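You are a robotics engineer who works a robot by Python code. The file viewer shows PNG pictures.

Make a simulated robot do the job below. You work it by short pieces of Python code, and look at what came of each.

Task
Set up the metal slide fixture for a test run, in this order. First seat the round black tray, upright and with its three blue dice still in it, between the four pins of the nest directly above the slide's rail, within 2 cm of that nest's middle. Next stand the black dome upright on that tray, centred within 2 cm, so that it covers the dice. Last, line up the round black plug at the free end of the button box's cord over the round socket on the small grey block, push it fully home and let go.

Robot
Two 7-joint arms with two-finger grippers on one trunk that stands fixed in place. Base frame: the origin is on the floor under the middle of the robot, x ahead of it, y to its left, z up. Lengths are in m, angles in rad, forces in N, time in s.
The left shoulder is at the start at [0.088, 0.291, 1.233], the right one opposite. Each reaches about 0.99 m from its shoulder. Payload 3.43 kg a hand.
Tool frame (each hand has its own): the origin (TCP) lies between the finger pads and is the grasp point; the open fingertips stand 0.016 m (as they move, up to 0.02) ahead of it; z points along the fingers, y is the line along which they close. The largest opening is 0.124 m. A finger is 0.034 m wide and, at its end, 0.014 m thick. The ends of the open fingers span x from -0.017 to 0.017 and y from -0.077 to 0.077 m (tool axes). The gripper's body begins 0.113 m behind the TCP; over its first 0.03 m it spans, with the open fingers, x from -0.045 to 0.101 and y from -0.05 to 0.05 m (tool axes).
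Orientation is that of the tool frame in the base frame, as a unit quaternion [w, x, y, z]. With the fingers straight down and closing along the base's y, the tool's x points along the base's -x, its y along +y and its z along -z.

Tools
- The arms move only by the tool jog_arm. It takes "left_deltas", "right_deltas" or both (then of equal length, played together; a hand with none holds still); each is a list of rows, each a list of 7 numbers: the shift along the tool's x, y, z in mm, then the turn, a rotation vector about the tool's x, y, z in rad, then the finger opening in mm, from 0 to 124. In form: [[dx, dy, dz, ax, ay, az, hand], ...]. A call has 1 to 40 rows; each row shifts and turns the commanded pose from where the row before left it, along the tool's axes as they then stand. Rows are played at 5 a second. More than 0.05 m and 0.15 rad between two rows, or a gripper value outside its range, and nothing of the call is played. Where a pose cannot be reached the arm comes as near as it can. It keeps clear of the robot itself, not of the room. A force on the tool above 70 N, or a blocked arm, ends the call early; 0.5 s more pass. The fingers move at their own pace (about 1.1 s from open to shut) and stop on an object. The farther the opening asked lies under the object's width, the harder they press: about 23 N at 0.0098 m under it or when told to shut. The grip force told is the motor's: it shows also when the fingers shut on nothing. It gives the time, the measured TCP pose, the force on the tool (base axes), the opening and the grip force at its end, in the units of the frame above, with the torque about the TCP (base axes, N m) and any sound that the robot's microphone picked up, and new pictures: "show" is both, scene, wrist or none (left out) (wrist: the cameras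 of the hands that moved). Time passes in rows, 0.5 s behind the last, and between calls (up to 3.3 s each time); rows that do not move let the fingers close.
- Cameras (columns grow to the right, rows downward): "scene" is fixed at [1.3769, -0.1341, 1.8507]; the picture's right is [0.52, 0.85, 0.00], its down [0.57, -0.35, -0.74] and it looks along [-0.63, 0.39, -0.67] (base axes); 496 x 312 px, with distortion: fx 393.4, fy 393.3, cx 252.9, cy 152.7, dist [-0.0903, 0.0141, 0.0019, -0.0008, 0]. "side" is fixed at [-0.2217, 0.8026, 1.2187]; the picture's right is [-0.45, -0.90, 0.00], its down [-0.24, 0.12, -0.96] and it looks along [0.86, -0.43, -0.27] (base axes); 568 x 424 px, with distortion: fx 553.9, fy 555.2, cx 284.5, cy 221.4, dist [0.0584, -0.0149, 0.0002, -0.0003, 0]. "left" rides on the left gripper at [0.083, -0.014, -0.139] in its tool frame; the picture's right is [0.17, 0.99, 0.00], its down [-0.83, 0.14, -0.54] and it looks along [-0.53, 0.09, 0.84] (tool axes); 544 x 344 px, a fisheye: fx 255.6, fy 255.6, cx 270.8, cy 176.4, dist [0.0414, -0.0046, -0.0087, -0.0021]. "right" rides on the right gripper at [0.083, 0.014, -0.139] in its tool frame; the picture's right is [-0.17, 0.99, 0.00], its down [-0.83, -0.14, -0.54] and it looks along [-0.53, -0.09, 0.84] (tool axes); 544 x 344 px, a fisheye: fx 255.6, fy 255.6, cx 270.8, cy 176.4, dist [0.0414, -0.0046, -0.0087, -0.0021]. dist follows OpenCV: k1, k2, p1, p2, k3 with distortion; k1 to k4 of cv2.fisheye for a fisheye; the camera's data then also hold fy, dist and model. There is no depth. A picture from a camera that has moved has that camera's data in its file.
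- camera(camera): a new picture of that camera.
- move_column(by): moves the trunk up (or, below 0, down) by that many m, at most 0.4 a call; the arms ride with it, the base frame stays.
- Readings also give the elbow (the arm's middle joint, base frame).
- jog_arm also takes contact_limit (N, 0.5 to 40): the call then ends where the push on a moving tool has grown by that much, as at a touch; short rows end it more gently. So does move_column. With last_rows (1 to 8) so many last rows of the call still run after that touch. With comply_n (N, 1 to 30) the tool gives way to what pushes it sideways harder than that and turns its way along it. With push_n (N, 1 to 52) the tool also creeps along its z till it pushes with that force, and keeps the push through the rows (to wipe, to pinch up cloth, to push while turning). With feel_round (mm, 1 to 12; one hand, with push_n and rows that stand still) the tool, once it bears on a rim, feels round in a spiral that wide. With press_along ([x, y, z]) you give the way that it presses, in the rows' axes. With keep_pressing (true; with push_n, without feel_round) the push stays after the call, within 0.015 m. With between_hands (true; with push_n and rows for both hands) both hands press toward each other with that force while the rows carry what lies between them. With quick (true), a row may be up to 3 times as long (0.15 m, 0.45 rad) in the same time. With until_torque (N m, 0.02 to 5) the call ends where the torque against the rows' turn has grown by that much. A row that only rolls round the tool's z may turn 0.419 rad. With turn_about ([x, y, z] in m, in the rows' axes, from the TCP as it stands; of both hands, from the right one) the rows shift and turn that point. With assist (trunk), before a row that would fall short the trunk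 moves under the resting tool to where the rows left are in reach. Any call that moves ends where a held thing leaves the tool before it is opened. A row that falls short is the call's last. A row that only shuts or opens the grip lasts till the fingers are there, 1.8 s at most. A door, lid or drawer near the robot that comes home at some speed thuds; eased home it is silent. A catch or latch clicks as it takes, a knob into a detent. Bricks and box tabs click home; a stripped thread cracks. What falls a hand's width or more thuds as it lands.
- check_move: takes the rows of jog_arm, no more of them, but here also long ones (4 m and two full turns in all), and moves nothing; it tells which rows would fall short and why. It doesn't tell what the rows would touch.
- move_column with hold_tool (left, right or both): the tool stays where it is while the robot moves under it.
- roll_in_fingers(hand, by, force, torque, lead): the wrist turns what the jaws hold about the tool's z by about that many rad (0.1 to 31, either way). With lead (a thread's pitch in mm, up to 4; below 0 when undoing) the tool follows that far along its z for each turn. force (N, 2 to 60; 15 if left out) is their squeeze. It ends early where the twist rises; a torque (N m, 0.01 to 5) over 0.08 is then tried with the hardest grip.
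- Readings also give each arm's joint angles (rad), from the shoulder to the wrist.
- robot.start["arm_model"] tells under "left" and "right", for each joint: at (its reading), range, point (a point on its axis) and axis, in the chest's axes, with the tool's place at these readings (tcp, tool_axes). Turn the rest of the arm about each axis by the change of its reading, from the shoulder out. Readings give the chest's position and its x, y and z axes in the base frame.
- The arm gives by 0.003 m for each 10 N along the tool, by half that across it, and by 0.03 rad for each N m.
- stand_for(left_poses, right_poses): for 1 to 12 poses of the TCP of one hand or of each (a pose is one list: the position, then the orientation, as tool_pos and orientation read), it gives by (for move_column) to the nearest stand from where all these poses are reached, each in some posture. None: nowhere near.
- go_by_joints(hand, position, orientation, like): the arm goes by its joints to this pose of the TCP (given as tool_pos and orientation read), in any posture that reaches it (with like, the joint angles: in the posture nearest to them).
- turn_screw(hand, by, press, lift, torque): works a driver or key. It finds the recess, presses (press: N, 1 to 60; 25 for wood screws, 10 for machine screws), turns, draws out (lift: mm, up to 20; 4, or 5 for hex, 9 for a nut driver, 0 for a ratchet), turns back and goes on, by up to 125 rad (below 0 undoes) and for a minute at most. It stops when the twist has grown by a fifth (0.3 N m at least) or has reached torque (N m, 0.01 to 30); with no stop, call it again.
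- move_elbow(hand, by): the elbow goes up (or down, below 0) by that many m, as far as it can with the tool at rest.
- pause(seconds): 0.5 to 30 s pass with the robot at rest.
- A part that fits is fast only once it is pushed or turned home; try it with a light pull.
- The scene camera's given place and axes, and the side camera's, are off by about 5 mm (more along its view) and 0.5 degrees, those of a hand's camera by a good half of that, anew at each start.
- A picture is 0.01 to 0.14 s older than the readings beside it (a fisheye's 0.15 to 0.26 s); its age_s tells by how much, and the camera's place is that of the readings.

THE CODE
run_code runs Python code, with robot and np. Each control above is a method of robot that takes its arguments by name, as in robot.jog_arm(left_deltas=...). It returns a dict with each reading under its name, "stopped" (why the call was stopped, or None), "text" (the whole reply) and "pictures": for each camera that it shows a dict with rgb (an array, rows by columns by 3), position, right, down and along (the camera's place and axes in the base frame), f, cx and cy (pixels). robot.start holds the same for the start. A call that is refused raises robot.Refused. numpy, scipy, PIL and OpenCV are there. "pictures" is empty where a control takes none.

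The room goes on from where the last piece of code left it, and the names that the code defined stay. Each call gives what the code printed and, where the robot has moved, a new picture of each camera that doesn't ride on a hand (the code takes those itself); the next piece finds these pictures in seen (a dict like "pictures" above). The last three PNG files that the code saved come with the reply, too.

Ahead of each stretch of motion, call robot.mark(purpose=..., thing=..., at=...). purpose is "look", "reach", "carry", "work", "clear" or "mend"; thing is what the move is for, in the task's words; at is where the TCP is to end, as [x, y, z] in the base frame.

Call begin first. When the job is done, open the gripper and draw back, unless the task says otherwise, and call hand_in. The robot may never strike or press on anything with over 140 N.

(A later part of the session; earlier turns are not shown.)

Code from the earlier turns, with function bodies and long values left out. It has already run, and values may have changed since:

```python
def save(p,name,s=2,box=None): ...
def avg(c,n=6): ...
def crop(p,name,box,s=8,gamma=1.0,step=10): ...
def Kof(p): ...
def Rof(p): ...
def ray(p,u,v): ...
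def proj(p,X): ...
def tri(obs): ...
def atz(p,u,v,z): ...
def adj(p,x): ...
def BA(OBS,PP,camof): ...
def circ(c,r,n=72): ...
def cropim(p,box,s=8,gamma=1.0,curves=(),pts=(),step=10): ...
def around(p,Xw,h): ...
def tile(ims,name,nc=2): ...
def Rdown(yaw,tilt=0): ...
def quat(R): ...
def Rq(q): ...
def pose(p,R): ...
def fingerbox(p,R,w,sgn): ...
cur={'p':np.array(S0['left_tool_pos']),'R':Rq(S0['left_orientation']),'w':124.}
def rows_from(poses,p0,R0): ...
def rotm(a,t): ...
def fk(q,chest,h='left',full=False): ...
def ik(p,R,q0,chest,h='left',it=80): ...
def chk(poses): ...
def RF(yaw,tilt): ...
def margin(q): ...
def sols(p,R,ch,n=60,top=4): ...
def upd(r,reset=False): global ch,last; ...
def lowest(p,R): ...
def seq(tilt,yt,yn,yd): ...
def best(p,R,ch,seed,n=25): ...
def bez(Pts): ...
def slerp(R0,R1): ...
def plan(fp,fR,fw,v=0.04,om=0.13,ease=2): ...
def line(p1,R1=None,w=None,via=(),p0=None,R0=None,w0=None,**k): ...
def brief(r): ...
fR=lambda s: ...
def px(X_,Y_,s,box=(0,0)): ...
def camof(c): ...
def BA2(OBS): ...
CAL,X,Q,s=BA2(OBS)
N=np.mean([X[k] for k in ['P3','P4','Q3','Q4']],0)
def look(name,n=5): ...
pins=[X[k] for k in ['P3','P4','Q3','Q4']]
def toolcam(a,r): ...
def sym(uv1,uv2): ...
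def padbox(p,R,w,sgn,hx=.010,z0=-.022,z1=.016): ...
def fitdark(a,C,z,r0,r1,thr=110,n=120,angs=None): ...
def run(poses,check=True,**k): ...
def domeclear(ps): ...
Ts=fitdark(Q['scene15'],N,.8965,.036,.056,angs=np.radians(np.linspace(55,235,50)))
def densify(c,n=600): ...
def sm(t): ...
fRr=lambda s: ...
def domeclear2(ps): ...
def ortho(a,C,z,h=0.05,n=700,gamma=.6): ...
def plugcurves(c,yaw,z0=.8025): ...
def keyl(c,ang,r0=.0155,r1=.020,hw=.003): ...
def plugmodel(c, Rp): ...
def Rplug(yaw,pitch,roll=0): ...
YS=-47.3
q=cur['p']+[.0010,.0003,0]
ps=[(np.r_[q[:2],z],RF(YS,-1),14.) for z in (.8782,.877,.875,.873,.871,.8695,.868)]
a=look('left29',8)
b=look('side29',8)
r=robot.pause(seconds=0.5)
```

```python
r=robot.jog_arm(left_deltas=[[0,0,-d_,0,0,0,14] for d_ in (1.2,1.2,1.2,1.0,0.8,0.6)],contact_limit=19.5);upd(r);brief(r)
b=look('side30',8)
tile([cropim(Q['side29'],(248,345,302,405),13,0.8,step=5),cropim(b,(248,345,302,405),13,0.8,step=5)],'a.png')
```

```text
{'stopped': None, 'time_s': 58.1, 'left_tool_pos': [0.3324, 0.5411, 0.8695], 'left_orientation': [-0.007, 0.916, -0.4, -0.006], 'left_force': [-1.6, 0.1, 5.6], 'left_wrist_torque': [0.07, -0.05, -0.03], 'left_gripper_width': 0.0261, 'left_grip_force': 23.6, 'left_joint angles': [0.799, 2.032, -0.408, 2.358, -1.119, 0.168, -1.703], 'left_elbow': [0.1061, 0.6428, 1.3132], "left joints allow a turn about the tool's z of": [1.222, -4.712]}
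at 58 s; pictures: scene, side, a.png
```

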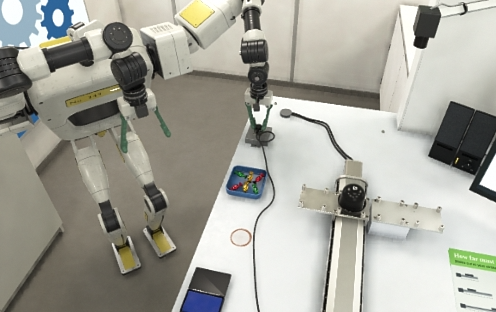

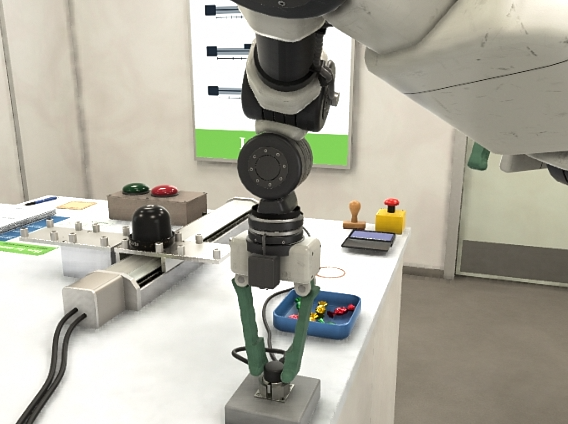

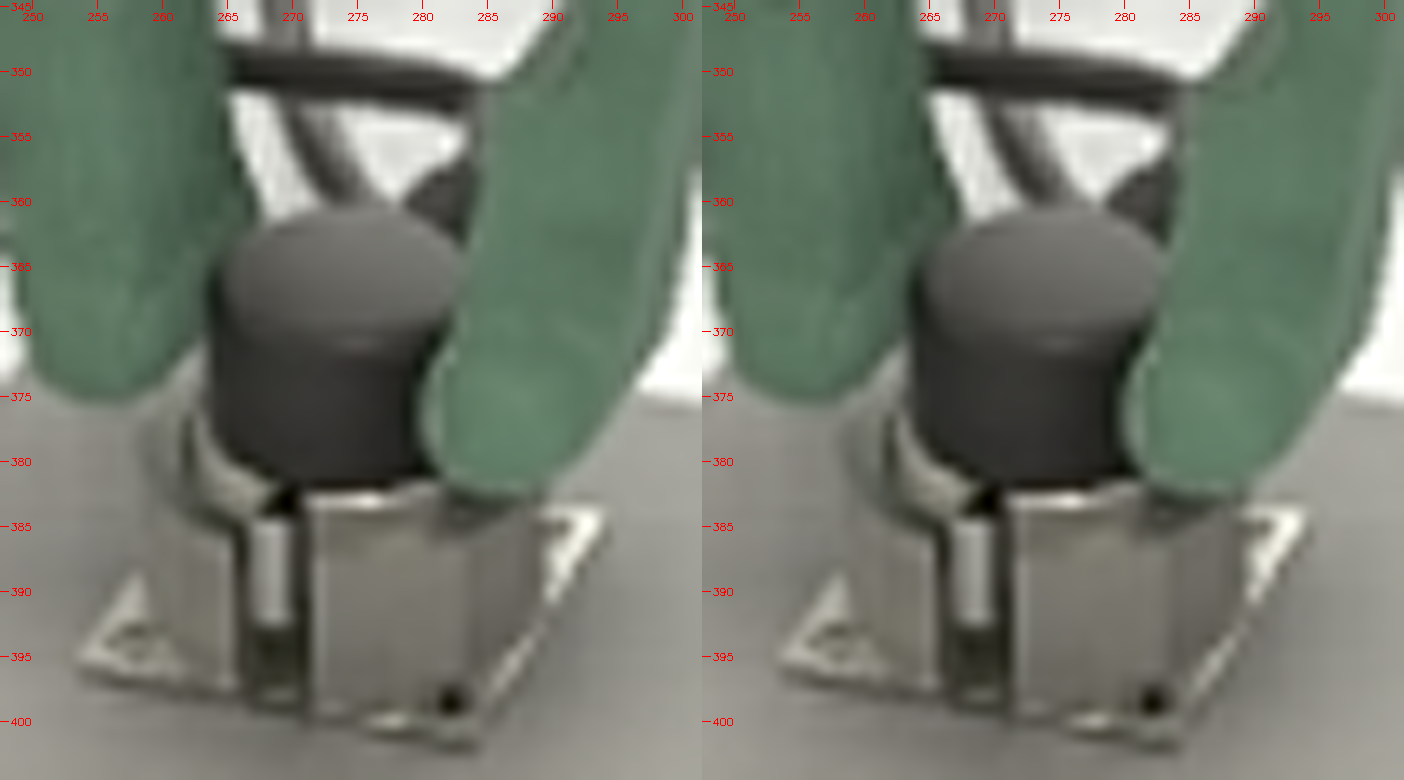

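```python
r=robot.jog_arm(left_deltas=[[0,0,-d_,0,0,0,14] for d_ in (1.2,1.2,1.0,0.8,0.5,0,0)],contact_limit=10);upd(r);brief(r)
b=look('side31',8)
tile([cropim(Q['side29'],(248,345,302,405),13,0.8,step=5),cropim(b,(248,345,302,405),13,0.8,step=5)],'a.png')
```

```text
{'stopped': None, 'time_s': 59.7, 'left_tool_pos': [0.3324, 0.5411, 0.8695], 'left_orientation': [-0.006, 0.916, -0.401, -0.007], 'left_force': [-1.4, -2.4, -9.1], 'left_mean force': [-0.85, -1.82, -9.25], 'left_wrist_torque': [0.11, -0.1, -0.02], 'left_gripper_width': 0.0261, 'left_grip_force': 23.2, 'left_joint angles': [0.803, 2.033, -0.408, 2.361, -1.119, 0.169, -1.703], 'left_elbow': [0.1023, 0.6414, 1.3128], 'right_mean force': [-0.03, 0.13, -0.41], "left joints allow a turn about the tool's z of": [1.222, -4.712]}
at 60 s; pictures: scene, side, a.png
```

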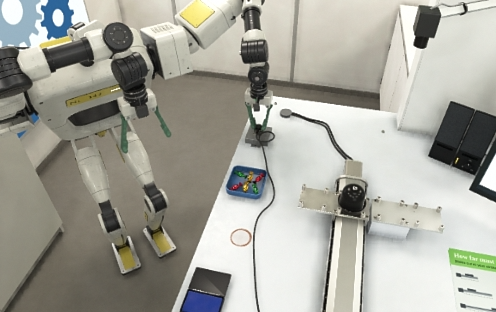

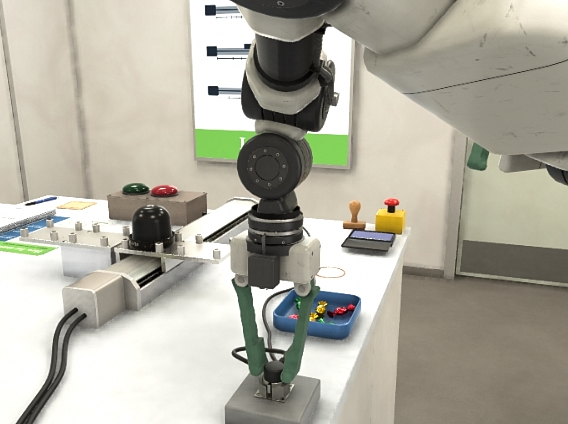

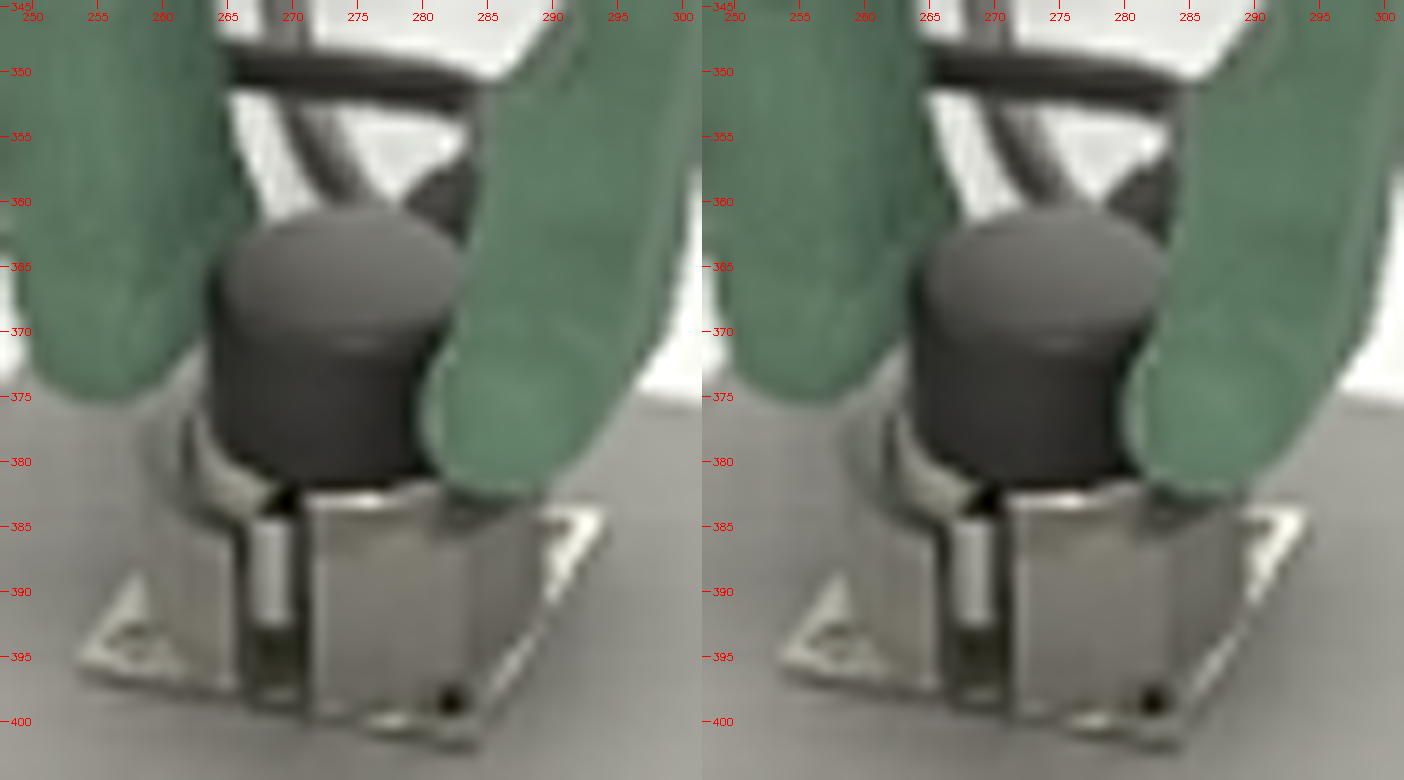

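```python
cur['p']=np.r_[q[:2],.8725];cur['R']=RF(YS,-1)
p0=cur['p'].copy();pE=np.array([.35,.55,1.0])
robot.mark(purpose='clear',thing='round black plug',at=[float(v) for v in pE])
ps=[(p0,cur['R'],42.)]*2+plan(bez([p0,p0+[0,0,.08],pE]),lambda s:RF(YS,-1),lambda s:42. if s<.22 else 100.,v=0.035,ease=2)
r=run(ps)
a=look('left32',6);b=look('side32',8);c=look('scene32',8)
tile([cropim(Q['side29'],(240,340,310,410),10,0.8,step=5),cropim(b,(240,340,310,410),10,0.8,step=5),cropim(b,around(b,N+[0,0,.02],35),10,0.5),cropim(c,around(c,N+[0,0,.03],25),14,0.5,pts=pins)],'a.png')
tile([cropim(Q['scene'],(170,90,496,312),3,1,step=50),cropim(c,(170,90,496,312),3,1,step=50)],'b.png',1)
tile([cropim(Q['side'],(0,170,420,424),2.5,1,step=50),cropim(b,(0,170,420,424),2.5,1,step=50)],'c.png',1)
print('dome top',tri([(c,354.6,187.6),(b,149.8,205.3)]),'tray',Ts[0],'nest',N)
```

```text
rows 8 err mm [ 0.3 -0.2 -0.2] rot [-0.0015 -0.0059  0.0021]
{'stopped': None, 'time_s': 62.6, 'left_tool_pos': [0.3503, 0.5498, 0.9998], 'left_orientation': [-0.004, 0.916, -0.4, -0.005], 'left_force': [0.2, 0.6, -0.3], 'left_wrist_torque': [-0.02, -0.03, -0.02], 'left_gripper_width': 0.1002, 'left_grip_force': 0.1, 'left_joint angles': [0.876, 2.253, -0.223, 2.246, -1.197, 0.546, -1.782], 'left_elbow': [0.0753, 0.5956, 1.3856], "left joints allow a turn about the tool's z of": [1.222, -4.712]}
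dome top (array([0.8434, 0.5662, 0.9567]), [0.1, 0.1]) tray [0.8443 0.5664 0.0455] nest [0.845  0.5656 0.8949]
at 63 s; pictures: scene, side, a.png, b.png, c.png
```

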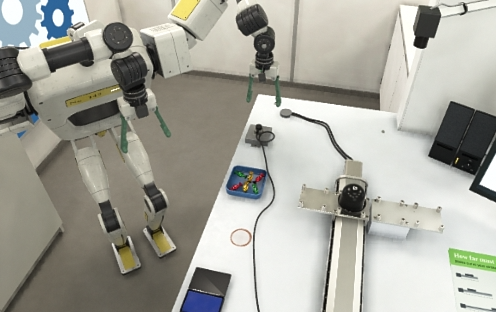

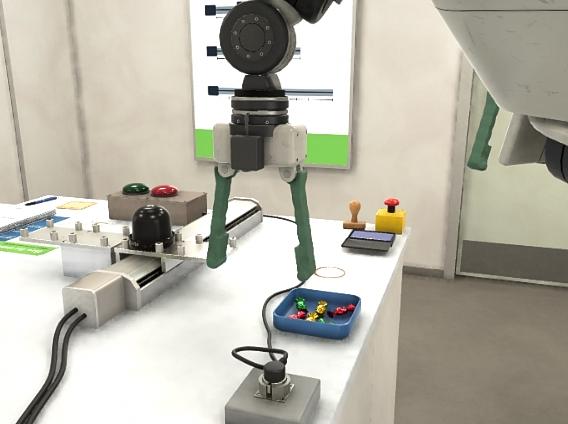

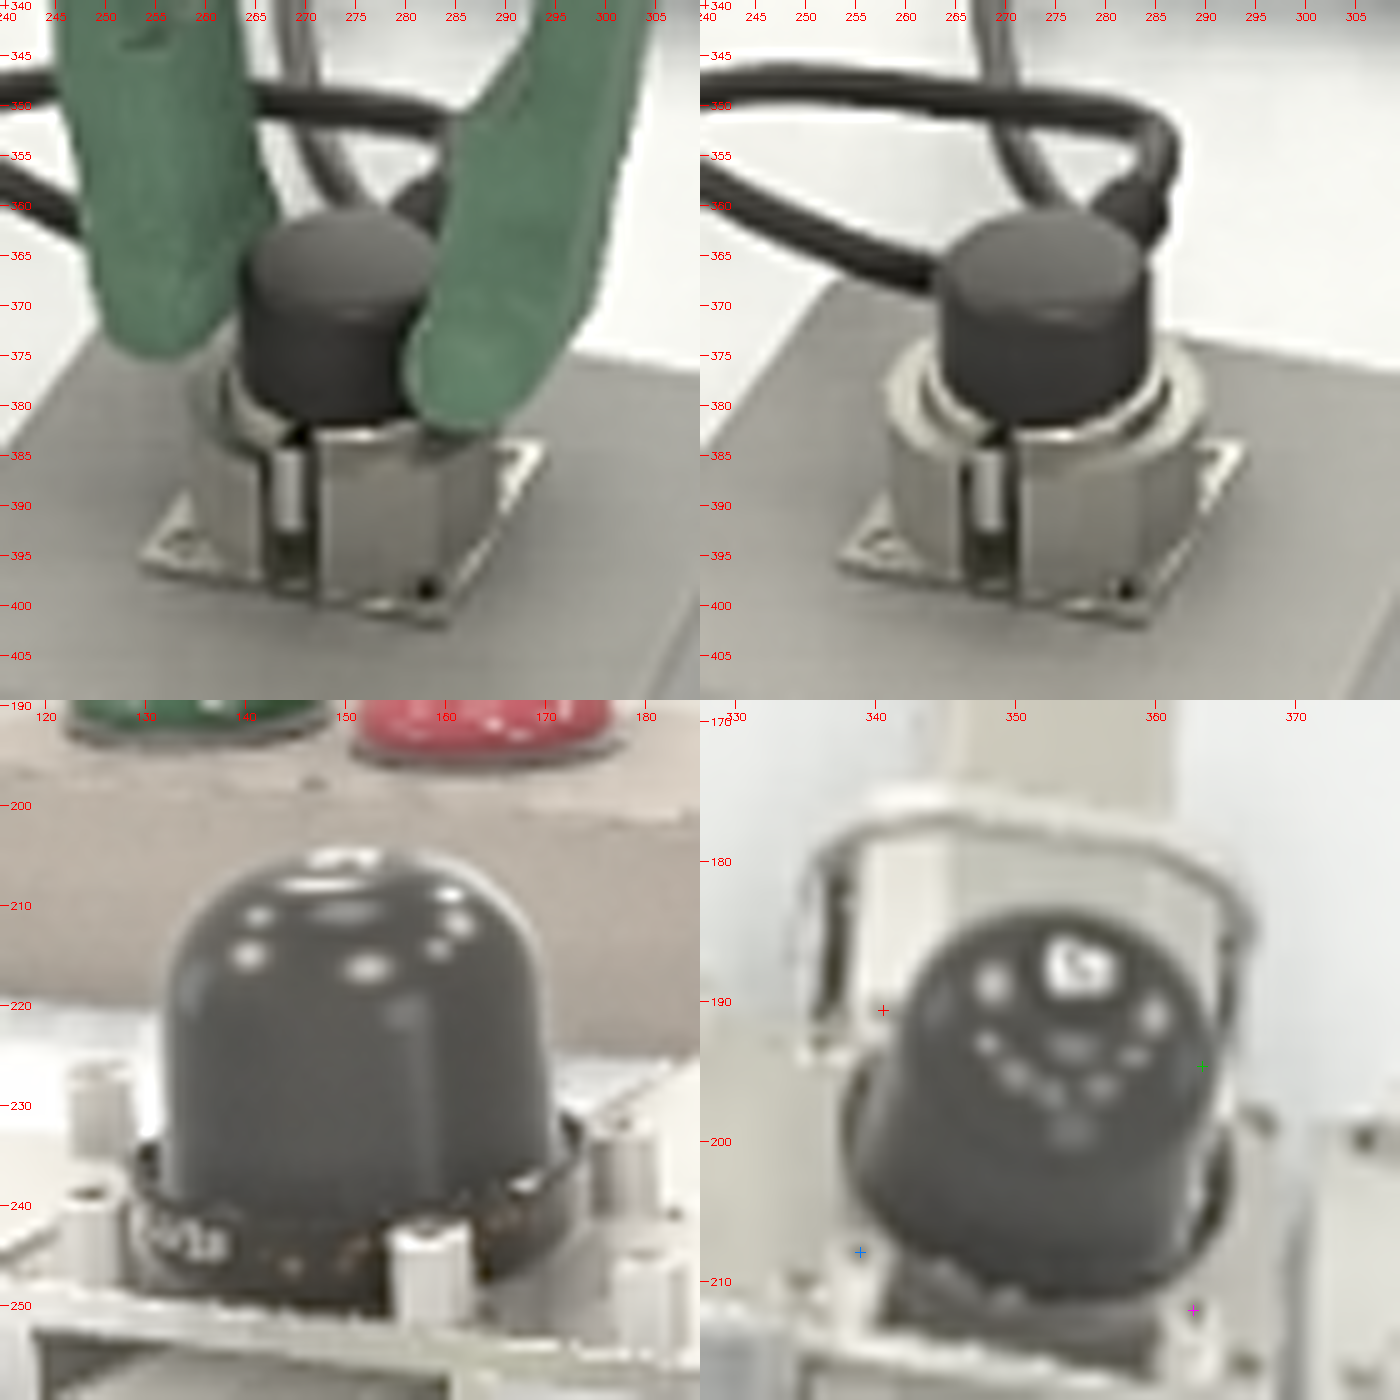

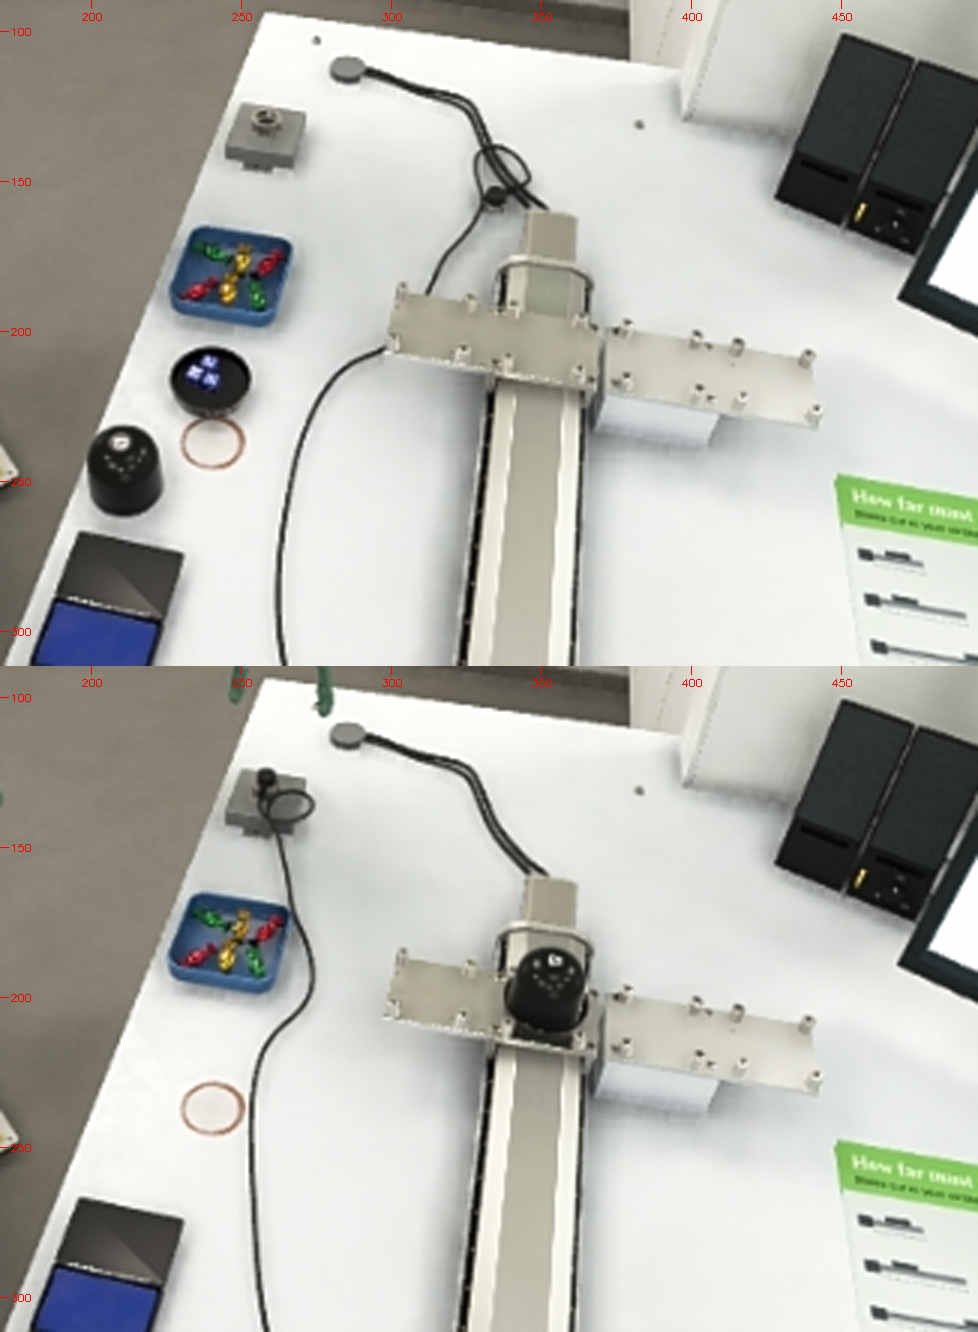

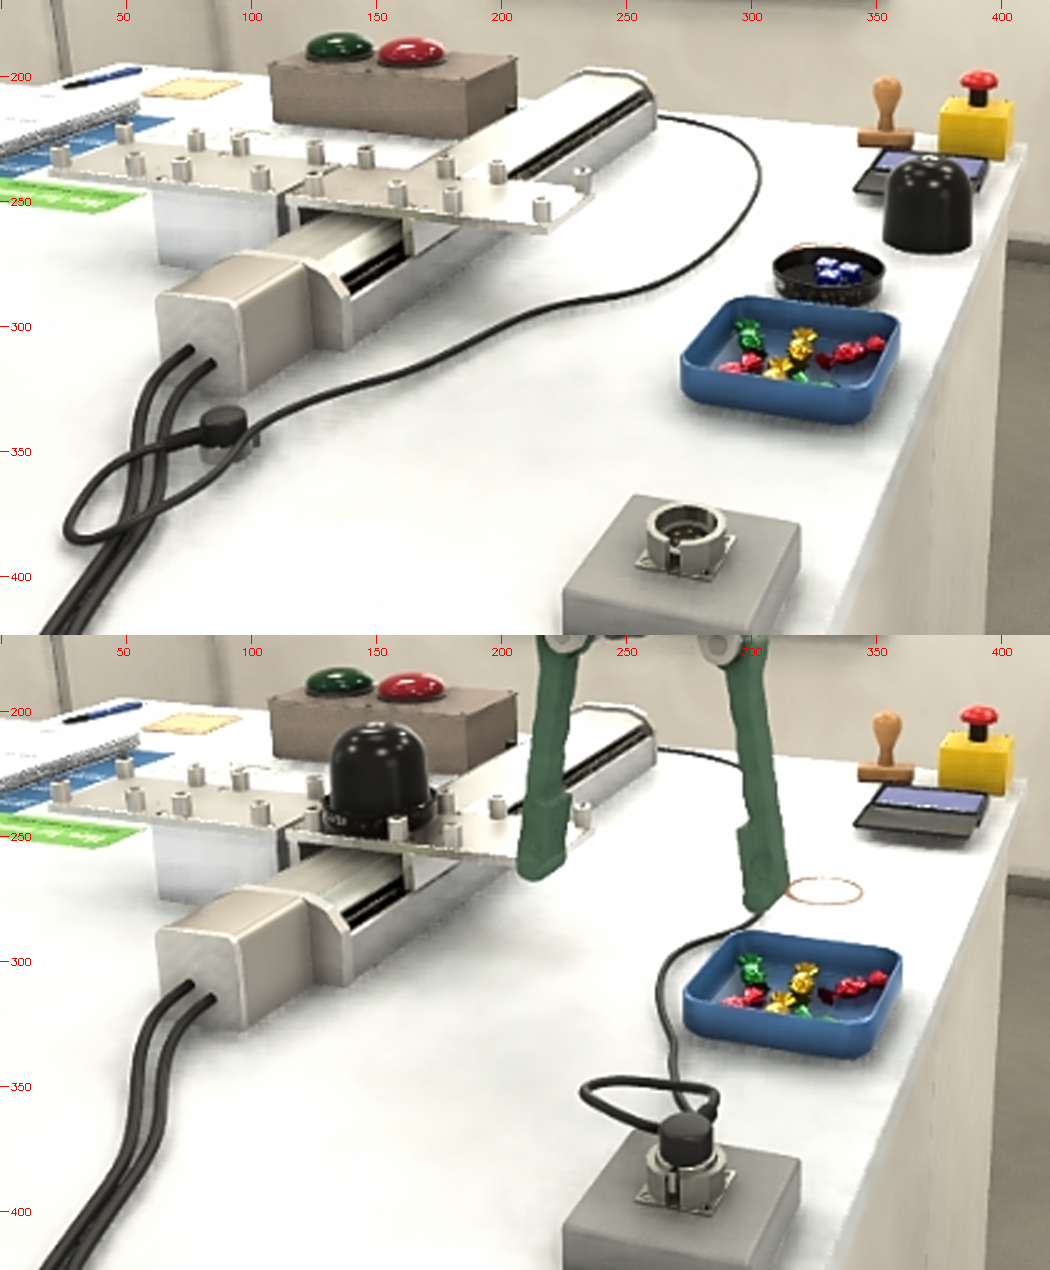

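Request:
hand_in()

```text
Handed in.
```

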